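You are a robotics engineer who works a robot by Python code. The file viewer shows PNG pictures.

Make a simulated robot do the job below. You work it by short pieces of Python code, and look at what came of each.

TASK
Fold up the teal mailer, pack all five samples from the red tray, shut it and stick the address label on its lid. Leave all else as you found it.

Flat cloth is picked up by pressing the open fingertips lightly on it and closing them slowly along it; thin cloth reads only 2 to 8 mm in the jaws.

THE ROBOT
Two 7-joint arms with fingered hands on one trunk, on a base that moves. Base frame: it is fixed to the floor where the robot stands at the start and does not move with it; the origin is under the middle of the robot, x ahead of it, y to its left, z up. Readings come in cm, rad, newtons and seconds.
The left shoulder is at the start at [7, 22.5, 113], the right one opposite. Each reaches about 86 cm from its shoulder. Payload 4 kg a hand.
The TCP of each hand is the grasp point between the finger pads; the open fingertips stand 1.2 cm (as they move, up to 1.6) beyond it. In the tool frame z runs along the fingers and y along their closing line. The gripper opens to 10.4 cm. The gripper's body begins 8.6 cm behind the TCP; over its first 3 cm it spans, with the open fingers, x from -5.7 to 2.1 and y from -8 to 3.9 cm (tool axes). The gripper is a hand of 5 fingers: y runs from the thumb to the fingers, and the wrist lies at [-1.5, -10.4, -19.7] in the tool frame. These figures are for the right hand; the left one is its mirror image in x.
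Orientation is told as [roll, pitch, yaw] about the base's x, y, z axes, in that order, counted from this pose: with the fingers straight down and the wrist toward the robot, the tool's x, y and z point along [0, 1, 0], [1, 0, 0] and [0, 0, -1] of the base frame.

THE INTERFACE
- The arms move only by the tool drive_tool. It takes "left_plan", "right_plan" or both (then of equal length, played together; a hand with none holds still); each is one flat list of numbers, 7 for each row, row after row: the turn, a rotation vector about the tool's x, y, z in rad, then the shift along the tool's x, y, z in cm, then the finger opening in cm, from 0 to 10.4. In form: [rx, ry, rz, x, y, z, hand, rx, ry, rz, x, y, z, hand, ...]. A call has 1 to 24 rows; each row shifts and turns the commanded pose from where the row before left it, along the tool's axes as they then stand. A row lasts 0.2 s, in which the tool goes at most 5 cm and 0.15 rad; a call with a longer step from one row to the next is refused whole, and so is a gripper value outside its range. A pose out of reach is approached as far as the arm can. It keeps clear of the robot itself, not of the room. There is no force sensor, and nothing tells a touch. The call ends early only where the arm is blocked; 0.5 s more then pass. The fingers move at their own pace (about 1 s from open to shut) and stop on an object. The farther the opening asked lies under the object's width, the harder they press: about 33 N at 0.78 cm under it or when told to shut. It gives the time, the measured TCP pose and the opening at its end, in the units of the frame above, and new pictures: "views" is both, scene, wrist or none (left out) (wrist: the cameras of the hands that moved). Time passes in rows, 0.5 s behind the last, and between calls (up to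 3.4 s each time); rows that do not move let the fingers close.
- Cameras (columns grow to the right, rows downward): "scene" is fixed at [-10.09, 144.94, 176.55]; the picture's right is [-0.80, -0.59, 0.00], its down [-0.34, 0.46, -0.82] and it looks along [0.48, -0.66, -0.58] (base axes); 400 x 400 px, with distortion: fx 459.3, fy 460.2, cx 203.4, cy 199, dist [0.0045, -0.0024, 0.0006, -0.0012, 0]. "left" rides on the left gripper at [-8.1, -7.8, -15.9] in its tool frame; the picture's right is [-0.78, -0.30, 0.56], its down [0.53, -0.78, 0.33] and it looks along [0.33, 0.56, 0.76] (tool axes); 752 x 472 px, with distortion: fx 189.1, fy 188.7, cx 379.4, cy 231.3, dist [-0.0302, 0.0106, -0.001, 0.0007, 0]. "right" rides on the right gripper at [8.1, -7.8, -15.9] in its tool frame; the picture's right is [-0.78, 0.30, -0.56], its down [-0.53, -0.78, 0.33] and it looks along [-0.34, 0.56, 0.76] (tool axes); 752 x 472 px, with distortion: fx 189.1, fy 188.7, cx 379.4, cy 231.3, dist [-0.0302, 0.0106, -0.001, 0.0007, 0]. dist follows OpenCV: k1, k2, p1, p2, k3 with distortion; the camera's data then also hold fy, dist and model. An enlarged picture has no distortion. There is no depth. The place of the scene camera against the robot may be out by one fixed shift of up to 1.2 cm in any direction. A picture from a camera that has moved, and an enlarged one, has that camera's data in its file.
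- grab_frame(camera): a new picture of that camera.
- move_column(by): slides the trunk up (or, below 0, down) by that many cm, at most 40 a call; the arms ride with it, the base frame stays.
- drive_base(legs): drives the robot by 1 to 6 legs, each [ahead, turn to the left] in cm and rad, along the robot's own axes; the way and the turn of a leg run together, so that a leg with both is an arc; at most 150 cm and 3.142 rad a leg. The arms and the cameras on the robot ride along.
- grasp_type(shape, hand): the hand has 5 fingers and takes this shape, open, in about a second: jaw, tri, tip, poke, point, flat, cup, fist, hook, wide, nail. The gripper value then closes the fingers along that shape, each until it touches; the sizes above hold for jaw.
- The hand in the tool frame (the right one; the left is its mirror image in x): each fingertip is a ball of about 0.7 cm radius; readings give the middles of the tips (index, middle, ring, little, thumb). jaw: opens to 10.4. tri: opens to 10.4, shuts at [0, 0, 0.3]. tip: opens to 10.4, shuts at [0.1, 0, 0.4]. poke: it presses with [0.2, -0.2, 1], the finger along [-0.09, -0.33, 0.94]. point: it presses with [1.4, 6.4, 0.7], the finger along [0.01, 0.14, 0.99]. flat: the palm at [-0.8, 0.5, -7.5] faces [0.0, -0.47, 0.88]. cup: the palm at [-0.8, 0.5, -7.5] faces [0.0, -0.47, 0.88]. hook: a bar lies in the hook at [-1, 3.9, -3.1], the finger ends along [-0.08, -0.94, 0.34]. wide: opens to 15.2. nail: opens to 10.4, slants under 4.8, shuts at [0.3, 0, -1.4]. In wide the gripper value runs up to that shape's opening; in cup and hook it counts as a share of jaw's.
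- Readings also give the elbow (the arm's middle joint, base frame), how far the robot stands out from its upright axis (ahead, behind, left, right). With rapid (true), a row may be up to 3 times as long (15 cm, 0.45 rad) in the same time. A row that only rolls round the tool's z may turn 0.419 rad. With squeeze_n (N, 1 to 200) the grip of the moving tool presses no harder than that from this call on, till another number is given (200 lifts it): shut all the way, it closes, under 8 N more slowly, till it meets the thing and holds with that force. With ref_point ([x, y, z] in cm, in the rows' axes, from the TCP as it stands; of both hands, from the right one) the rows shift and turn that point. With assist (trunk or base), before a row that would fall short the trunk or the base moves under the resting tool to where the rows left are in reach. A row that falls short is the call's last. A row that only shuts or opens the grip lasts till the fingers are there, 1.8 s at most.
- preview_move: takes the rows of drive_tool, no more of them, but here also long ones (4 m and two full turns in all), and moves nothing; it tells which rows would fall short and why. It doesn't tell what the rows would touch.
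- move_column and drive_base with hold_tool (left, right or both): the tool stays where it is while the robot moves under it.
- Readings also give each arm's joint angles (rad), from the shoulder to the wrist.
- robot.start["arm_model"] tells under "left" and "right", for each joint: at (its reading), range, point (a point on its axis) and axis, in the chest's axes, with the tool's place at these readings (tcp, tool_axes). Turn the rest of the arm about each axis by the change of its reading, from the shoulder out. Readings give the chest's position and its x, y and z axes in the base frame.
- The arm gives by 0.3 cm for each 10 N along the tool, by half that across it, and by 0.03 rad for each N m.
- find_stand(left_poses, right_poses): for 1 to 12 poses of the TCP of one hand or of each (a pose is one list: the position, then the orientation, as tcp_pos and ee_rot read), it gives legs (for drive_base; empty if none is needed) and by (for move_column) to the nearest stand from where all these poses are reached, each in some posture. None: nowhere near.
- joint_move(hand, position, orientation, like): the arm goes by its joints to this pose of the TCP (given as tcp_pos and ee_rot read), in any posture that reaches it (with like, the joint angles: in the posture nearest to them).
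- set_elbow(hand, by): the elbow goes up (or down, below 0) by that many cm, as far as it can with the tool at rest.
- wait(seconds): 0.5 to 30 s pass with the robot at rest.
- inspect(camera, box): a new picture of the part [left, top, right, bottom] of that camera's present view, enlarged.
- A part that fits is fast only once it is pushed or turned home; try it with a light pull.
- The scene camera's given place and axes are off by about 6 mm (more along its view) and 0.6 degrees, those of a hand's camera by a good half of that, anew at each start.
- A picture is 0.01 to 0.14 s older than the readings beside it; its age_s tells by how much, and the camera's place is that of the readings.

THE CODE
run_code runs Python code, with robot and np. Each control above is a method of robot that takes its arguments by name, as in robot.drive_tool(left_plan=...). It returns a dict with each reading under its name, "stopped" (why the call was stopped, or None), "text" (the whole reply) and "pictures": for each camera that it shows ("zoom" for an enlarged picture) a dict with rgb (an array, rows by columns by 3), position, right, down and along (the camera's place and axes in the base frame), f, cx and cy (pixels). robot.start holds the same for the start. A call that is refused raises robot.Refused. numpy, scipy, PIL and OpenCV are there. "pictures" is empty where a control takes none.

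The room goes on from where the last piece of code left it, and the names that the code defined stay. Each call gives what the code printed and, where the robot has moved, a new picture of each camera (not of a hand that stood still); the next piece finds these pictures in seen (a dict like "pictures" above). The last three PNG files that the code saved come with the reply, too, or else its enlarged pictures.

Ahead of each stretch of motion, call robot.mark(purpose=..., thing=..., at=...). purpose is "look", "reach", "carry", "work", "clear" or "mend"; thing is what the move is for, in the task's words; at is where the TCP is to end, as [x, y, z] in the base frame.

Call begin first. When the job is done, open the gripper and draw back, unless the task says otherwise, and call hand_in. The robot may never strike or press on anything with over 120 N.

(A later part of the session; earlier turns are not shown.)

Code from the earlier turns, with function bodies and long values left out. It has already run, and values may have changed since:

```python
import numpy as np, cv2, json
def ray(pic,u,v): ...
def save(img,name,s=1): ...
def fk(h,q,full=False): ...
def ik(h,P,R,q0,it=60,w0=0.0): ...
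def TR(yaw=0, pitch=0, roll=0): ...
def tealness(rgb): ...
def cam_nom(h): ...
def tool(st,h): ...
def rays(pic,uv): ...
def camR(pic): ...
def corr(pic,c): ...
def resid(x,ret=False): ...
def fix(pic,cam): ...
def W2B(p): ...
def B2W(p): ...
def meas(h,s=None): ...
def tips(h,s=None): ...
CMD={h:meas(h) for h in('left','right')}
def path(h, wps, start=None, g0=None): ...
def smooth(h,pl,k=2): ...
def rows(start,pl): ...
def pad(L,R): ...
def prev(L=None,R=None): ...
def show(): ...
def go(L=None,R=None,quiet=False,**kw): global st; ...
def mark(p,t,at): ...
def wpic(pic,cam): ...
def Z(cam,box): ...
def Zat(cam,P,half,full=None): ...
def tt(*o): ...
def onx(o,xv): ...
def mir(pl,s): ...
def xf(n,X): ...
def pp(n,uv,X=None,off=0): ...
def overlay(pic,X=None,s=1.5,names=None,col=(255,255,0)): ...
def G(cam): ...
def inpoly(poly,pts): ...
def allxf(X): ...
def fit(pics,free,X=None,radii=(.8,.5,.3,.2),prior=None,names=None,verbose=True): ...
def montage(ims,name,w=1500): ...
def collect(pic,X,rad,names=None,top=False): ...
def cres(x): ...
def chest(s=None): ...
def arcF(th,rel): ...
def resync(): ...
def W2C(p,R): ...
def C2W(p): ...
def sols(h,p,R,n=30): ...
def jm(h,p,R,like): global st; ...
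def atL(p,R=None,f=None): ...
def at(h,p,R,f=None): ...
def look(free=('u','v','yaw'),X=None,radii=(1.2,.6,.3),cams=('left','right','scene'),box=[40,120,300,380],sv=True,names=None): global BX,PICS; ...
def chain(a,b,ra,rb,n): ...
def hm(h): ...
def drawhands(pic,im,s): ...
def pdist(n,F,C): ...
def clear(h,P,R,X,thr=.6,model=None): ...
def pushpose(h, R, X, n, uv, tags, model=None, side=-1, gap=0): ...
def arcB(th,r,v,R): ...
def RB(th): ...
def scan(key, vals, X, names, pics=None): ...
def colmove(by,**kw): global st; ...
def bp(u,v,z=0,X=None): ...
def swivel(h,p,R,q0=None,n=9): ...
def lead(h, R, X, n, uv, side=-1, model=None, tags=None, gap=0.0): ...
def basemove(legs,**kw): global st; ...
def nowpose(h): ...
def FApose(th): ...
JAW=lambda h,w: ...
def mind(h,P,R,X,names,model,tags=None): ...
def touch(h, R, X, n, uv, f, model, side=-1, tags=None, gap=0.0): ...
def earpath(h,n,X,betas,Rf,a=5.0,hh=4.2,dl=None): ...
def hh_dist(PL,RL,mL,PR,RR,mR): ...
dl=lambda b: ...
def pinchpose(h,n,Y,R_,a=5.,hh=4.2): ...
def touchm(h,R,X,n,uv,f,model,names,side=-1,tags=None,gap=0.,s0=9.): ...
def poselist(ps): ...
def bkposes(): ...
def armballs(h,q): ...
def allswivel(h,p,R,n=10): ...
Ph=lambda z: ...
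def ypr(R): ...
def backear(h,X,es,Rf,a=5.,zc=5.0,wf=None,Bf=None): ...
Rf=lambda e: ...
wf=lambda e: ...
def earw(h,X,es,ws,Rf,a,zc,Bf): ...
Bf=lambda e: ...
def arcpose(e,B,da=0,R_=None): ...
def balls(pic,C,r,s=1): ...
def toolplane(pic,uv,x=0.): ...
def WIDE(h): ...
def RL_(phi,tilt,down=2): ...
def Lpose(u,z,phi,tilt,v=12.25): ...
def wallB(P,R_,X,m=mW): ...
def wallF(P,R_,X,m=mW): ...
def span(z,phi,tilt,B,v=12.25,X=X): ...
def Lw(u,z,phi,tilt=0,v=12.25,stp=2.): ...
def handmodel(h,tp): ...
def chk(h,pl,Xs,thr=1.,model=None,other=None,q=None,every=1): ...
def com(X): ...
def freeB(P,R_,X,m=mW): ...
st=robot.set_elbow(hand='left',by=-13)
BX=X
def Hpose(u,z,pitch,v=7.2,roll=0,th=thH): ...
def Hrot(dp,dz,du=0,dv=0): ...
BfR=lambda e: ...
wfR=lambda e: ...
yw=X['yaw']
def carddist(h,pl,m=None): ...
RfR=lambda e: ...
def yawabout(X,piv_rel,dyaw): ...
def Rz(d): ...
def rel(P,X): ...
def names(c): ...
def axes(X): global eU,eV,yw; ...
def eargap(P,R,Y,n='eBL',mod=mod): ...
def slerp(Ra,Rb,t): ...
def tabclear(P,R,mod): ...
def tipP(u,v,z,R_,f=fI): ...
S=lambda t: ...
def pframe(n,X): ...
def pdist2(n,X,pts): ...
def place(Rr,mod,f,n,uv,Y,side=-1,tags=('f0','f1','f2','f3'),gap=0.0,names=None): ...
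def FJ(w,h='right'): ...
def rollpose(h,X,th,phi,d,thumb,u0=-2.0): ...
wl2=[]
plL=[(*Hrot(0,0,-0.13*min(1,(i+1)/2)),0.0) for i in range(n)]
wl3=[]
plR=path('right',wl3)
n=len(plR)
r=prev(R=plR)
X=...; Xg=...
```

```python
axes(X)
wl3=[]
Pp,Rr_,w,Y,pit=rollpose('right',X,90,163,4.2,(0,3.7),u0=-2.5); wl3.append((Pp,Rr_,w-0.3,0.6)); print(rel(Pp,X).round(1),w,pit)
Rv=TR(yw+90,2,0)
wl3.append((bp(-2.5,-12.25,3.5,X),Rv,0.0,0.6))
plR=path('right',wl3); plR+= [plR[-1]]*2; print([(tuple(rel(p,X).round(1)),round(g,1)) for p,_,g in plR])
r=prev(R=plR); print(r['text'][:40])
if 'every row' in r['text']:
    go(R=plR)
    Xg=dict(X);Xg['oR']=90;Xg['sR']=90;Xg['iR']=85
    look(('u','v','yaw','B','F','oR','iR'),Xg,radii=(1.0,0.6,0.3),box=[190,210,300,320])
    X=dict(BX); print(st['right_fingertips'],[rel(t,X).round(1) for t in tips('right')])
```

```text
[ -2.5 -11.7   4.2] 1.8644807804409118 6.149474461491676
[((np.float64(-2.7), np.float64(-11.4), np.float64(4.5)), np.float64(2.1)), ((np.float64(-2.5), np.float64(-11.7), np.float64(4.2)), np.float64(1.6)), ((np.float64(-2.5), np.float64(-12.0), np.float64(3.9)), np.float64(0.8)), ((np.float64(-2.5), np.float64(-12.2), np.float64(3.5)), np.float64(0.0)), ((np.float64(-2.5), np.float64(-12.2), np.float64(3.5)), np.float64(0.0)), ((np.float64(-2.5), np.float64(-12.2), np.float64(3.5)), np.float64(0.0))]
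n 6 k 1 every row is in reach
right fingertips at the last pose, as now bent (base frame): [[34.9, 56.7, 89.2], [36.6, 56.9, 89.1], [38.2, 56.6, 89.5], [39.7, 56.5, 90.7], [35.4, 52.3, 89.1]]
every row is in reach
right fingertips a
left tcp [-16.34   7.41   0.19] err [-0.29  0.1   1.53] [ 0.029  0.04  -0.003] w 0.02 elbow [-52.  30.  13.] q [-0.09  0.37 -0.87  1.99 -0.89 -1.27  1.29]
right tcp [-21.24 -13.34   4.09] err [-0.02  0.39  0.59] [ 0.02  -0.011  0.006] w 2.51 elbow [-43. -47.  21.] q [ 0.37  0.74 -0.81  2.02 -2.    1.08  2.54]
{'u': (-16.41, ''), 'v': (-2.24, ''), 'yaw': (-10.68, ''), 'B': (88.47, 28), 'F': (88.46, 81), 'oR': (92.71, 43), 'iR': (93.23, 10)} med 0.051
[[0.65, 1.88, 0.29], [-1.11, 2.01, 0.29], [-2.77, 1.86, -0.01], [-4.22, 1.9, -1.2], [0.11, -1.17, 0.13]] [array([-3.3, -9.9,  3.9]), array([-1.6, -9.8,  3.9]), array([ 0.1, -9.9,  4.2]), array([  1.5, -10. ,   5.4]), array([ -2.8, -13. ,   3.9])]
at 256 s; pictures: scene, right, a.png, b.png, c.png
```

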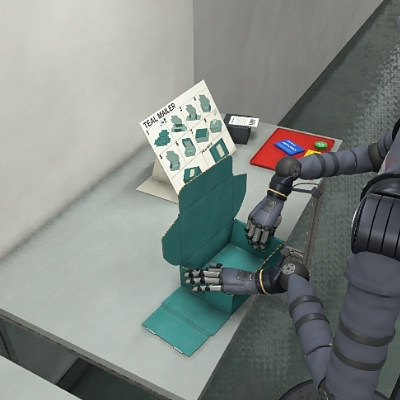

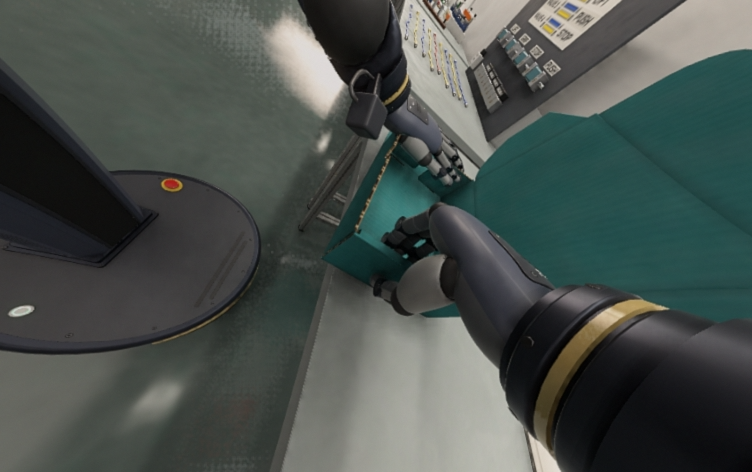

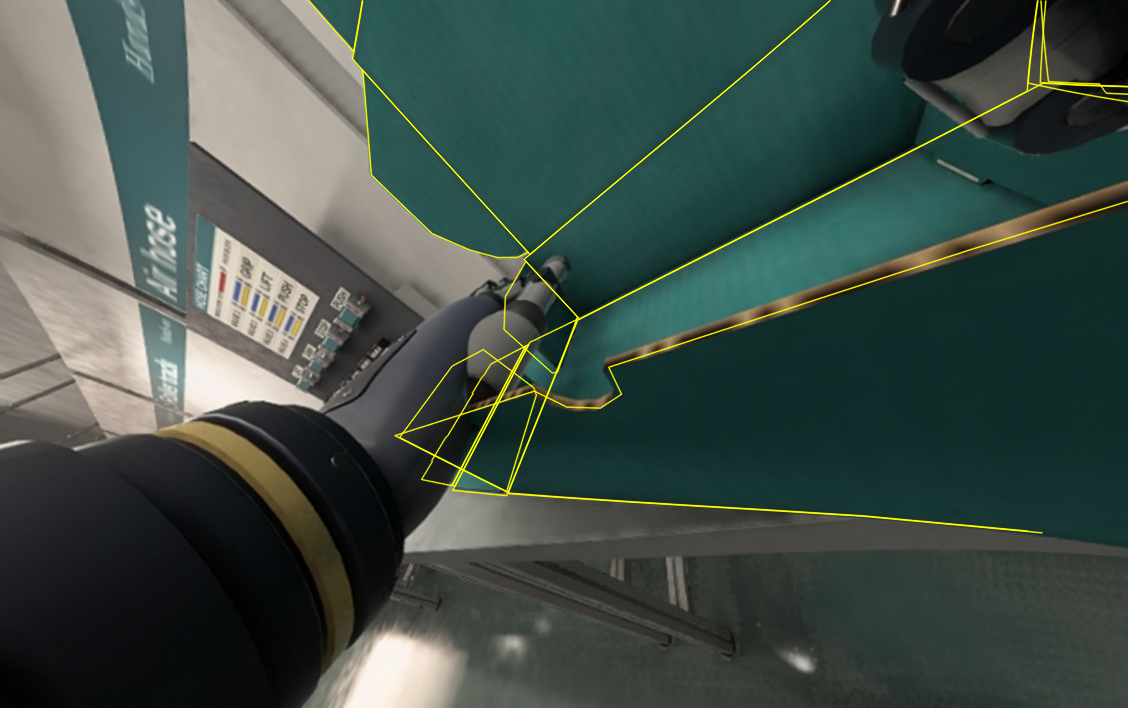

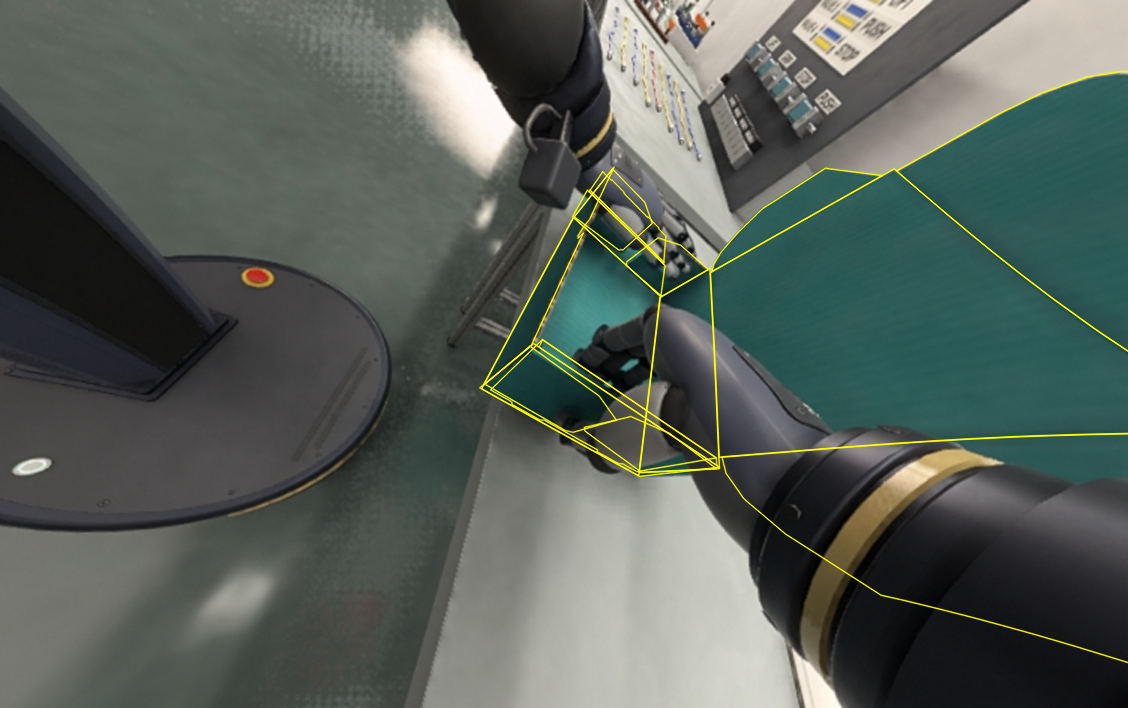

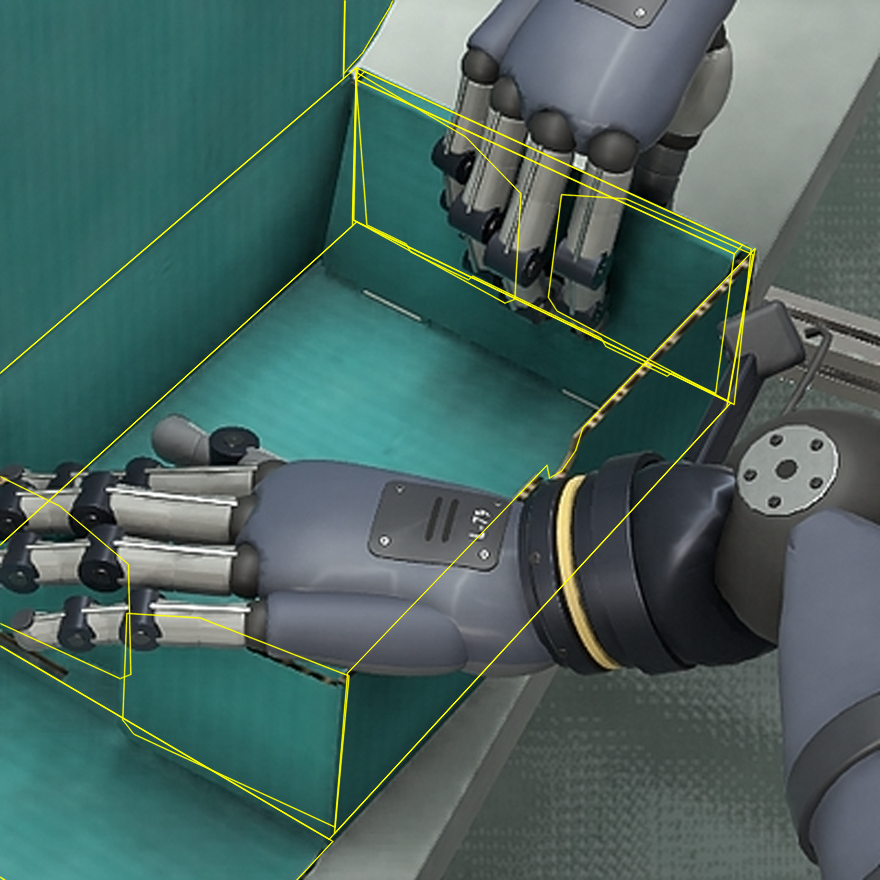

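```python
Xg=dict(X);Xg['oR']=92.7;Xg['sR']=95;Xg['iR']=66
look(('oR','sR','iR'),Xg,radii=(0.8,0.5,0.3),box=[220,220,290,290],sv=False)
X=dict(BX)
p=Z('right',[315,215,405,290]); save(overlay(p,X,2) if False else p['rgb'],'a.png',1.5)
p=Z('left',[570,50,752,190]); save(p['rgb'],'b.png',1.5)
p=Z('scene',[226,212,292,278]); save(p['rgb'],'c.png',2)
print(rel(pp('iR',(4,-28.3),X),X),rel(pp('iR',(4,-20.66),X),X),rel(pp('sR',(4,-20.11),X),X))
```

```text
{'oR': (92.33, 37), 'sR': (119.57, ''), 'iR': (39.03, 47)} med 0.035
[ 4.    -9.267  0.24 ] [  4.    -11.763   7.461] [  4.    -12.232   7.749]
at 256 s; pictures: a.png, b.png, c.png
```

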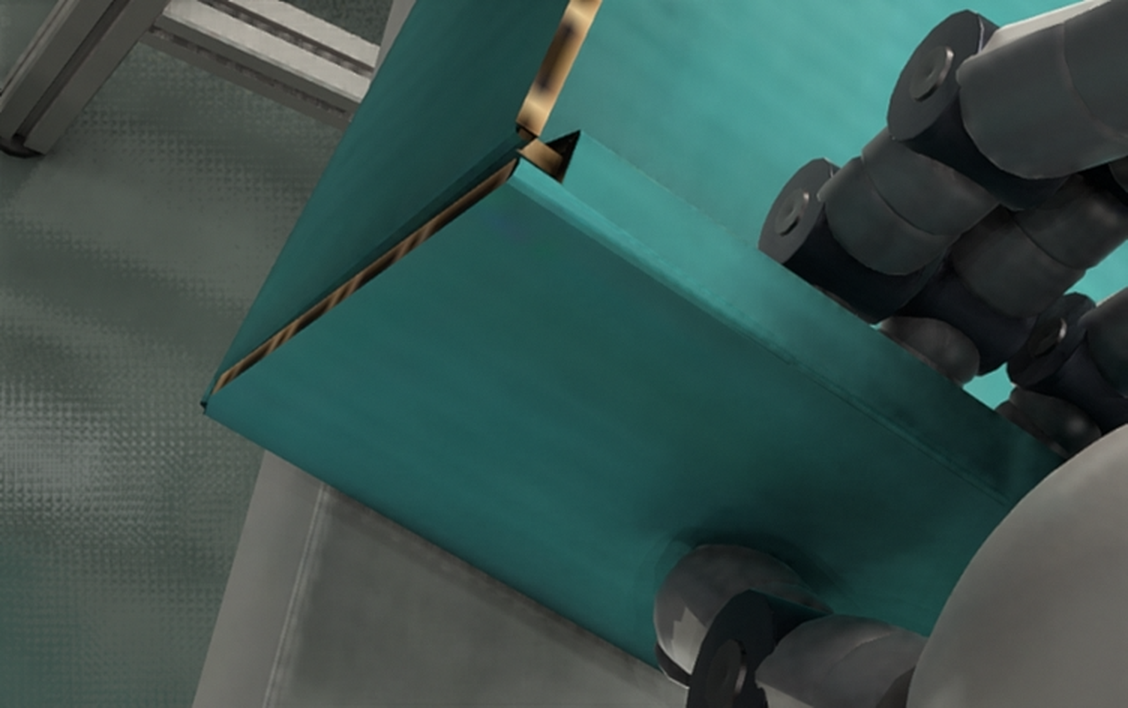

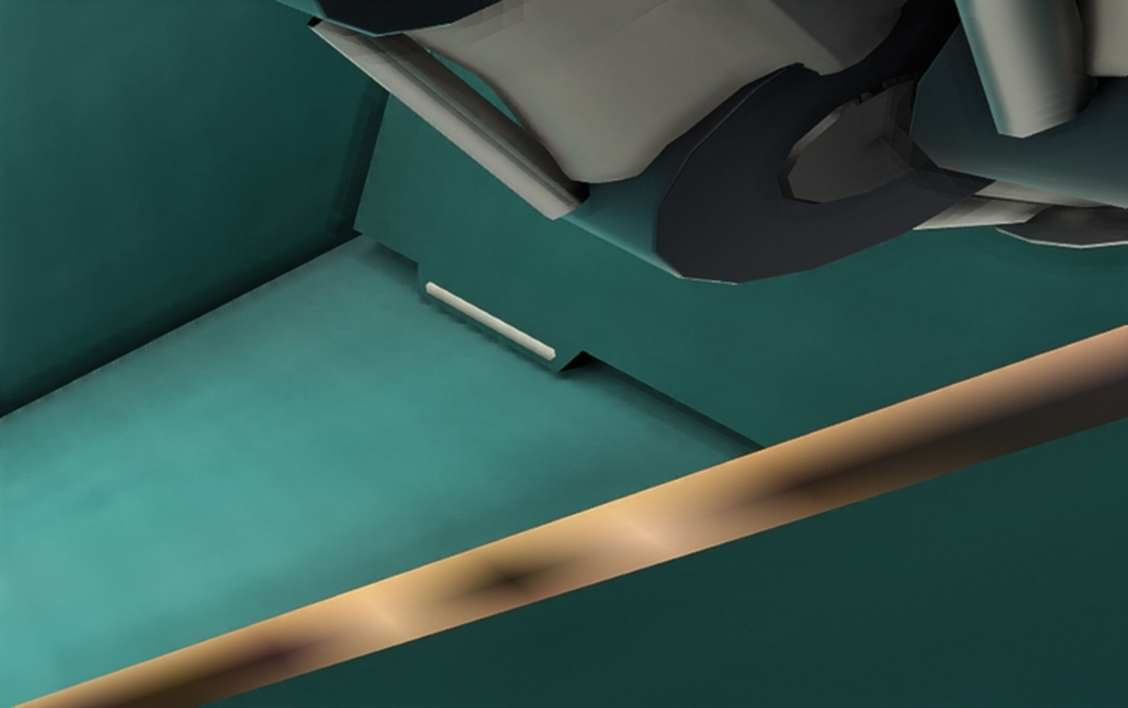

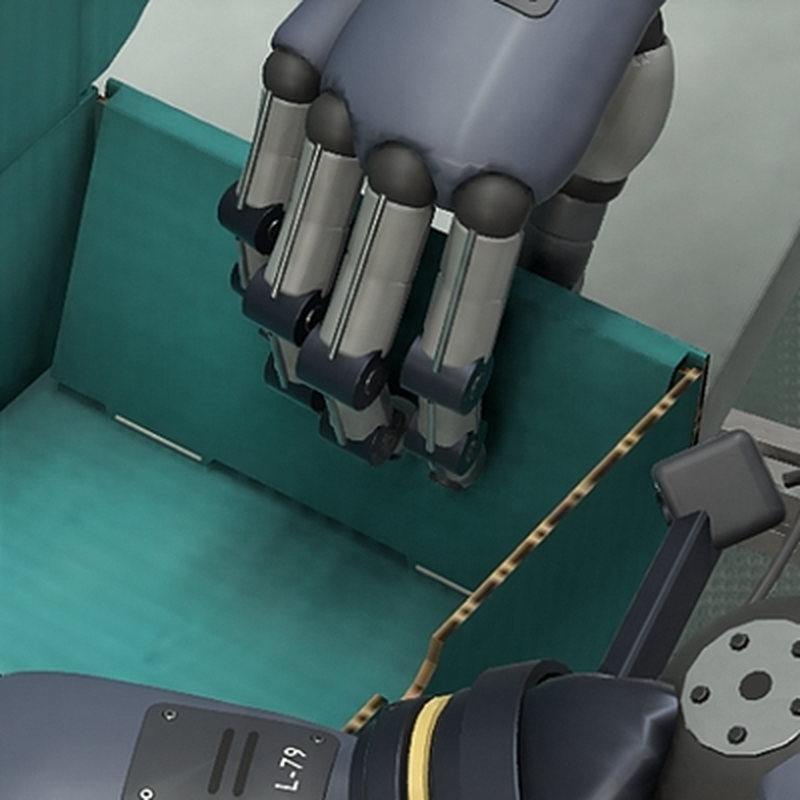

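```python
axes(X)
Pc,Rc=CMD['right']; ft=np.array([0.1,-1.2,0.15]); c=Pc+Rc@ft
plR=[]
for t in (0.25,0.5,0.75,1,1,1):
    Rr_=TR(yw+90,2+10*t,0); plR.append((c+np.array([0,0,0.8*min(1,t*1.5)])-Rr_@ft,Rr_,0.0))
go(R=plR)
print(st['right_fingertips'],[rel(t,X).round(1) for t in tips('right')])
p=Z('right',[315,205,415,290]); save(p['rgb'],'a.png',1.2)
p=Z('left',[570,50,752,190]); save(p['rgb'],'b.png',1.2)
p=Z('scene',[226,212,292,278]); save(p['rgb'],'c.png',2)
```

```text
left tcp [-16.29   7.4    0.22] err [-0.24  0.09  1.56] [ 0.027  0.041 -0.004] w 0.02 elbow [-52.  30.  13.] q [-0.1   0.38 -0.87  2.   -0.89 -1.27  1.3 ]
right tcp [-21.29 -13.84   4.32] err [-0.06 -0.06 -0.18] [-0.002 -0.004  0.004] w 1.38 elbow [-46. -49.  22.] q [ 0.28  0.79 -0.74  2.   -1.82  0.94  2.35]
[[0.23, 1.13, 0.18], [-1.09, 1.25, 0.26], [-2.67, 1.43, -0.11], [-4.32, 1.6, -1.19], [-0.15, -0.65, -0.05]] [array([ -2.9, -11.2,   4.4]), array([ -1.6, -11. ,   4.3]), array([  0. , -10.9,   4.7]), array([  1.7, -11. ,   5.8]), array([ -2.5, -12.9,   4.2])]
at 257 s; pictures: scene, right, a.png, b.png, c.png
```

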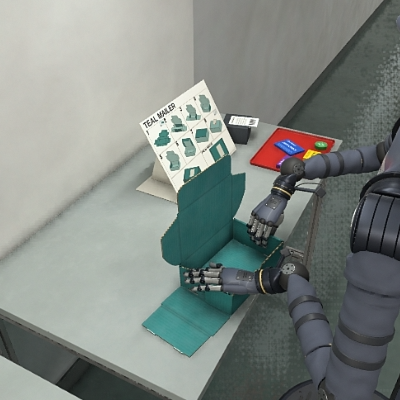

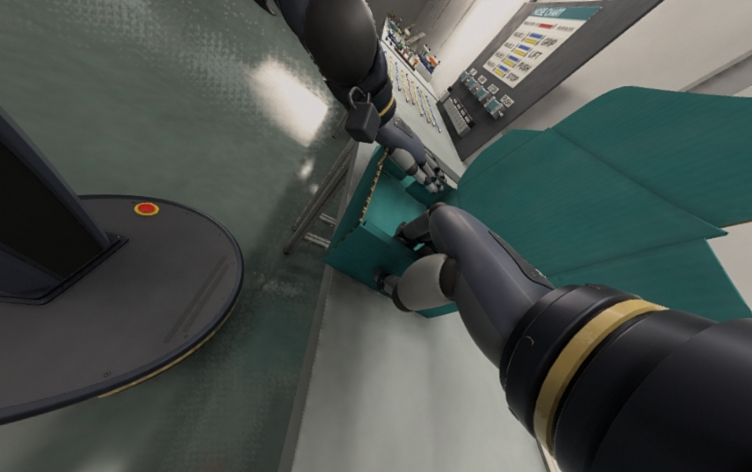

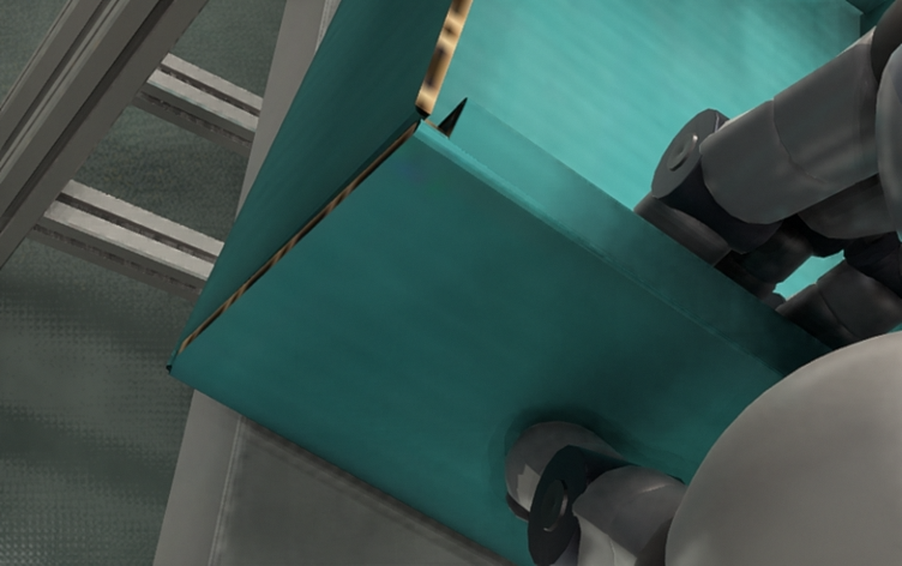

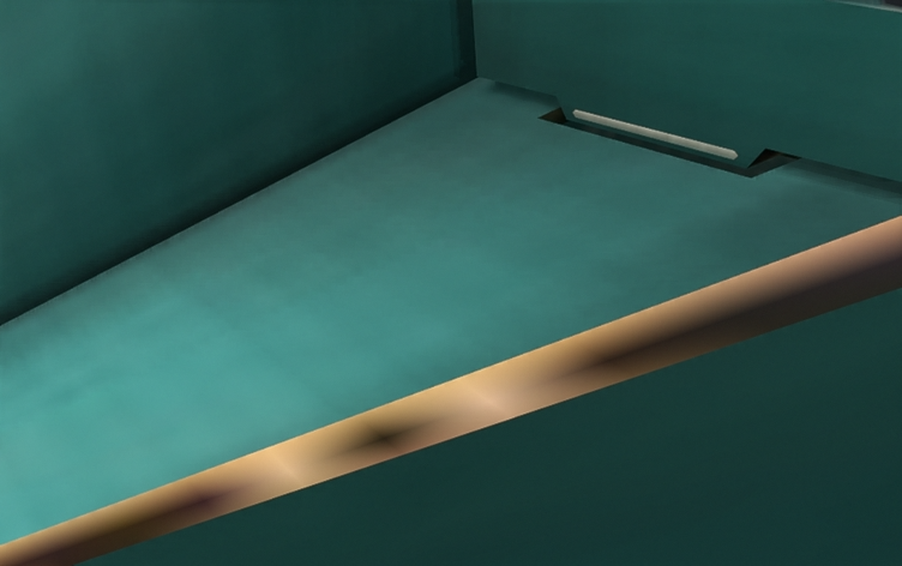

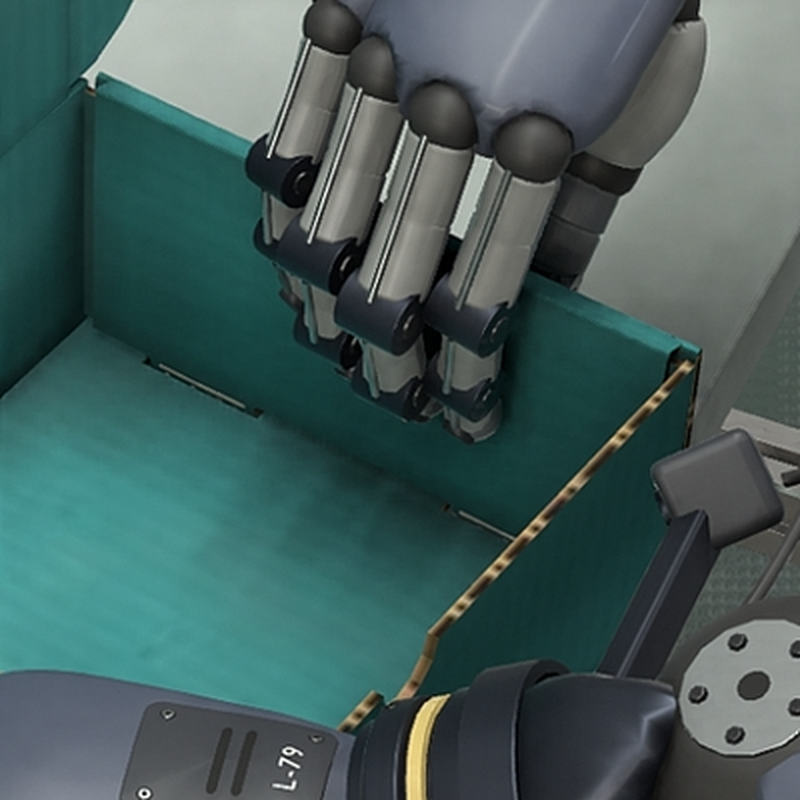

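```python
print([k for k in st.keys()]); print(st['text'][:200])
Pc,Rc=CMD['right']; c=Pc+Rc@ft
plR=[]
for t in (0.33,0.66,1,1):
    Rr_=TR(yw+90,12-10*t,0); plR.append((c+np.array([0,0,-1.3*t])-Rr_@ft,Rr_,0.0))
go(R=plR)
print(st['text'][:200]); print(st['text'][-400:])
print(st['right_fingertips'],[rel(t,X).round(1) for t in tips('right')])
p=Z('right',[315,205,415,290]); save(p['rgb'],'a.png',1.2)
p=Z('left',[650,50,752,130]); save(p['rgb'],'b.png',1.2)
p=Z('scene',[226,212,292,278]); save(p['rgb'],'c.png',2)
```

```text
['stopped', 'text', 'time_s', 'left_tcp_pos', 'left_ee_rot', 'left_gripper_width', 'left_shape', 'left_fingertips', 'left_joint angles', 'left_elbow', 'right_tcp_pos', 'right_ee_rot', 'right_gripper_width', 'right_shape', 'right_fingertips', 'right_joint angles', 'right_elbow', "right joints allow a turn about the tool's z of", 'trunk travel left (down, up)', 'robot x, y, heading', 'stands out', 'chest position', 'chest axes', 'pictures']
time_s: 257.2
left_tcp_pos: [36.94, 76.08, 86.14]
left_ee_rot: [0.039, -0.463, 0.36]
left_gripper_width: 0.02
left_shape: flat
left_fingertips: [[-1.03, 9.4, -2.13], [1.14, 10.67, -1.96], [3.15, 9.65,
left tcp [-16.4    7.36   0.21] err [-0.34  0.06  1.55] [ 0.026  0.04  -0.006] w 0.02 elbow [-52.  30.  13.] q [-0.1   0.38 -0.87  1.99 -0.89 -1.27  1.3 ]
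right tcp [-21.14 -13.62   4.07] err [0.08 0.11 1.07] [ 0.015 -0.015  0.   ] w 0.96 elbow [-43. -48.  21.] q [ 0.36  0.74 -0.81  2.02 -2.    1.09  2.54]
time_s: 258.6
left_tcp_pos: [36.84, 76.03, 86.13]
left_ee_rot: [0.038, -0.464, 0.359]
left_gripper_width: 0.02
left_shape: flat
left_fingertips: [[-1.03, 9.4, -2.13], [0.99, 10.63, -1.89], [3.15, 9.65
365, 0.74, -0.81, 2.021, -2.002, 1.086, 2.536]
right_elbow: [19.59, 17.59, 106.98]
right joints allow a turn about the tool's z of: [0.698, -4.887]
trunk travel left (down, up): [-79.6, 14.4]
robot x, y, heading: [-3.08, 58.59, 0.123]
stands out: [50.9, 27.0, 40.5, 51.6]
chest position: [-3.45, 58.73, 130.18]
chest axes: [[0.9927, 0.1205, 0.0043], [-0.1205, 0.9927, 0.001], [-0.0042, -0.0016, 1.0]]
[[0.8, 1.12, 0.31], [-1.0, 1.08, 0.26], [-2.84, 1.31, -0.14], [-4.19, 1.32, -1.23], [-0.02, -0.65, 0.05]] [array([ -3.3, -10.9,   3.8]), array([ -1.5, -11. ,   3.9]), array([  0.3, -10.8,   4.3]), array([  1.6, -10.8,   5.4]), array([ -2.5, -12.7,   4. ])]
at 259 s; pictures: scene, right, a.png, b.png, c.png
```

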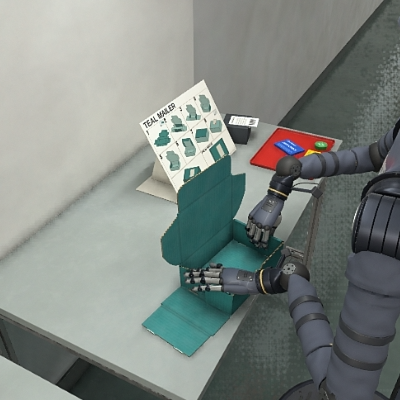

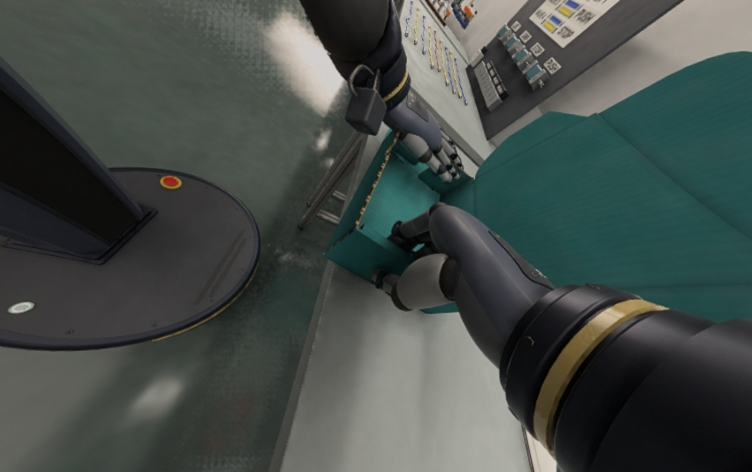

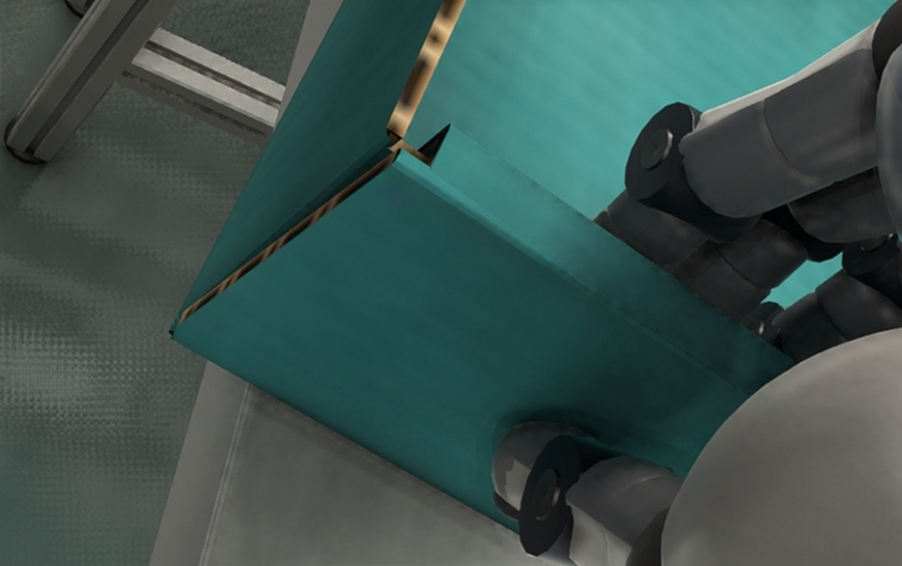

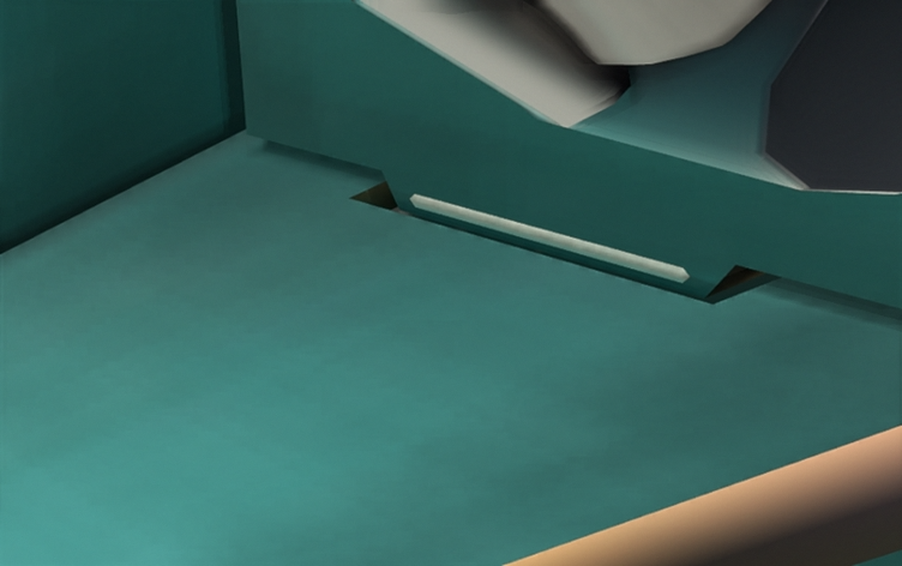

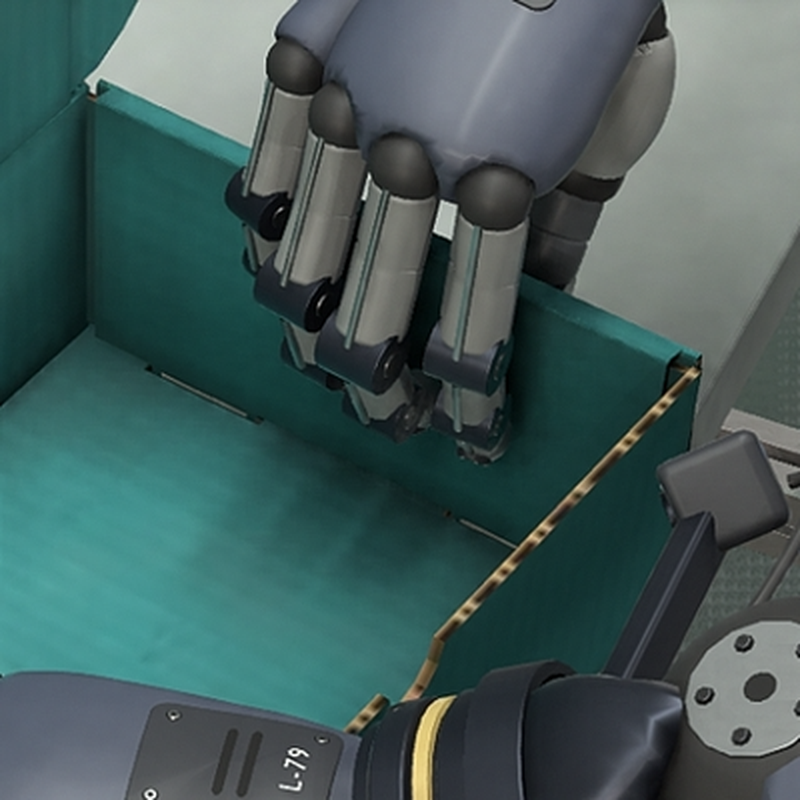

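```python
Xg=dict(X);Xg['oR']=92;Xg['sR']=90;Xg['iR']=88
look(('u','v','yaw','B','F','oR'),Xg,radii=(0.6,0.3),box=[190,210,300,320],sv=False); X=dict(BX); axes(X)
p=Z('left',[685,65,745,105]); save(p['rgb'],'a.png',1.5); pz=p
print(p['rgb'].shape)
p2=Z('scene',[234,236,282,266]); save(p2['rgb'],'b.png',2.5)
print(ray(pz,10,10))
```

```text
{'u': (-16.38, ''), 'v': (-2.26, ''), 'yaw': (-10.36, ''), 'B': (87.68, 34), 'F': (87.53, 84), 'oR': (93.83, 50)} med 0.061
(472, 752, 3)
(array([-28.589,  -4.217,  10.486]), array([ 0.755, -0.486, -0.441]))
at 259 s; pictures: a.png, b.png
```

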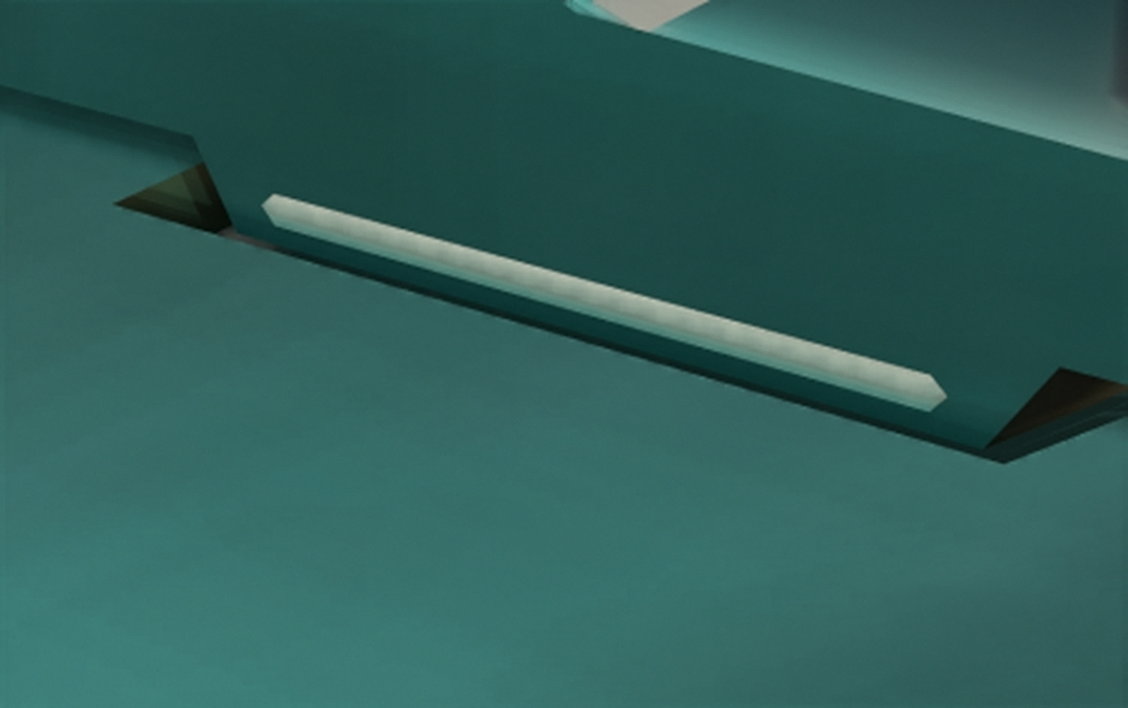

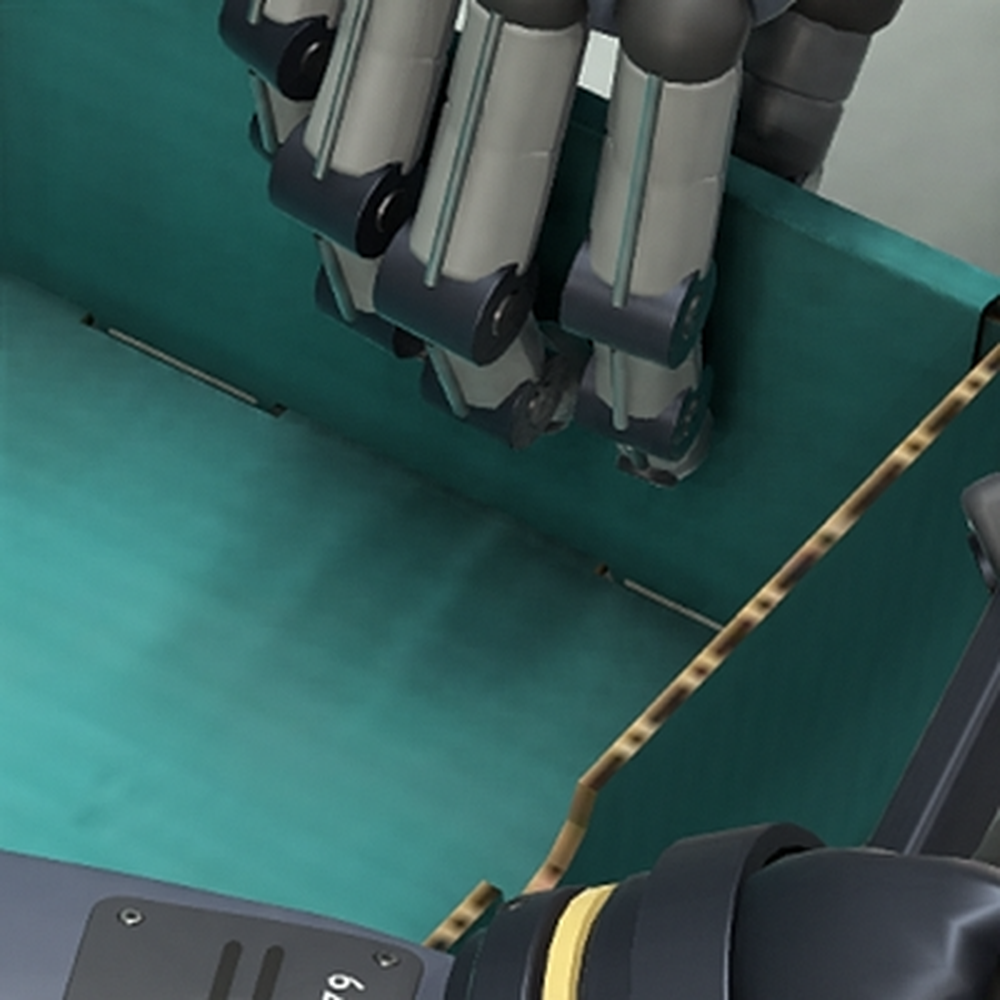

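```python
def rray(pic,u,v,s=1.0):
    o,d=ray(pic,u/s,v/s); return rel(o,X),Rz(-X['yaw'])@d
def hit(pic,u,v,s,ax,val):
    o,d=rray(pic,u,v,s); return o+d*(val-o[ax])/d[ax]
A=hit(pz,114,205,1.5,2,0.27);Bq=hit(pz,1005,464,1.5,2,0.27);C=hit(pz,204,162,1.5,2,0.27);D=hit(pz,1128,415,1.5,2,0.27)
print('slot near corners',A,Bq,'end edges',C,D)
mid=(A[0]+Bq[0])/2; print('mid',mid,'len',A[0]-Bq[0])
for nm,(u_,v_),du in (('tab far bottom',(233,226),1.291),('tab near bottom',(988,445),-1.291),('far shoulder',(193,137),1.4895),('near shoulder',(1060,368),-1.4895)):
    print(nm,hit(pz,u_,v_,1.5,0,mid+du))
print('slot end wall bottom',hit(pz,226,231,1.5,0,A[0]))
print('rod',hit(pz,263,206,1.5,1,A[1]-0.1),hit(pz,946,396,1.5,1,A[1]-0.1))
```

```text
slot near corners [  6.016 -11.609   0.27 ] [  2.654 -11.6     0.27 ] end edges [  6.017 -11.786   0.27 ] [  2.652 -11.773   0.27 ]
mid 4.335141544640333 len 3.362053794747286
tab far bottom [  5.626 -11.674   0.226]
tab near bottom [  3.044 -11.774   0.074]
far shoulder [  5.825 -11.681   0.486]
near shoulder [  2.846 -11.765   0.362]
slot end wall bottom [  6.016 -11.83   -0.011]
rod [  5.577 -11.709   0.277] [  3.062 -11.709   0.27 ]
at 259 s; pictures: none, as the robot has not moved
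```

```python
Pc,Rc=CMD['right']; ft=np.array([0.0,-0.65,0.05]); c=Pc+Rc@ft; y0=ypr(Rc)[0]
plR=[]
for t in (0.5,1,1):
    Rr_=TR(y0,2-7*t,0); plR.append((c+np.array([0,0,-0.35*t])-Rr_@ft,Rr_,0.0))
r=prev(R=plR); print(r['text'][:40])
go(R=plR)
print(st['right_fingertips'],[rel(t,X).round(1) for t in tips('right')])
p=Z('left',[685,65,745,105]); save(p['rgb'],'a.png',1.5); pz=p
p2=Z('scene',[234,236,282,266]); save(p2['rgb'],'b.png',2)
p=Z('right',[315,205,415,290]); save(p['rgb'],'c.png',1.2)
```

```text
n 3 k 1 every row is in reach
right fingertips at the last pose, as now bent (base frame): [[34.7, 55.5, 88.1], [36.5, 55.5, 88.2], [38.2, 55.6, 88.5], [39.7, 55.7, 89.6], [35.4, 53.7, 88.4]]
every row is in reach
right fingertips a
left tcp [-16.55   7.42   0.22] err [-0.5   0.11  1.56] [ 0.028  0.04  -0.005] w 0.02 elbow [-52.  30.  13.] q [-0.09  0.38 -0.87  1.99 -0.89 -1.27  1.3 ]
right tcp [-21.03 -13.58   3.91] err [0.2  0.14 1.34] [ 0.014 -0.018  0.004] w 1.05 elbow [-41. -46.  21.] q [ 0.43  0.69 -0.86  2.02 -2.11  1.22  2.64]
[[0.8, 1.04, 0.17], [-1.0, 1.08, 0.26], [-2.68, 1.11, -0.01], [-4.19, 1.14, -1.19], [0.1, -0.82, 0.12]] [array([ -3.3, -10.9,   3.7]), array([ -1.5, -10.9,   3.6]), array([  0.1, -10.9,   3.9]), array([  1.6, -10.8,   5.1]), array([ -2.6, -12.8,   3.8])]
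at 259 s; pictures: scene, right, a.png, b.png, c.png
```

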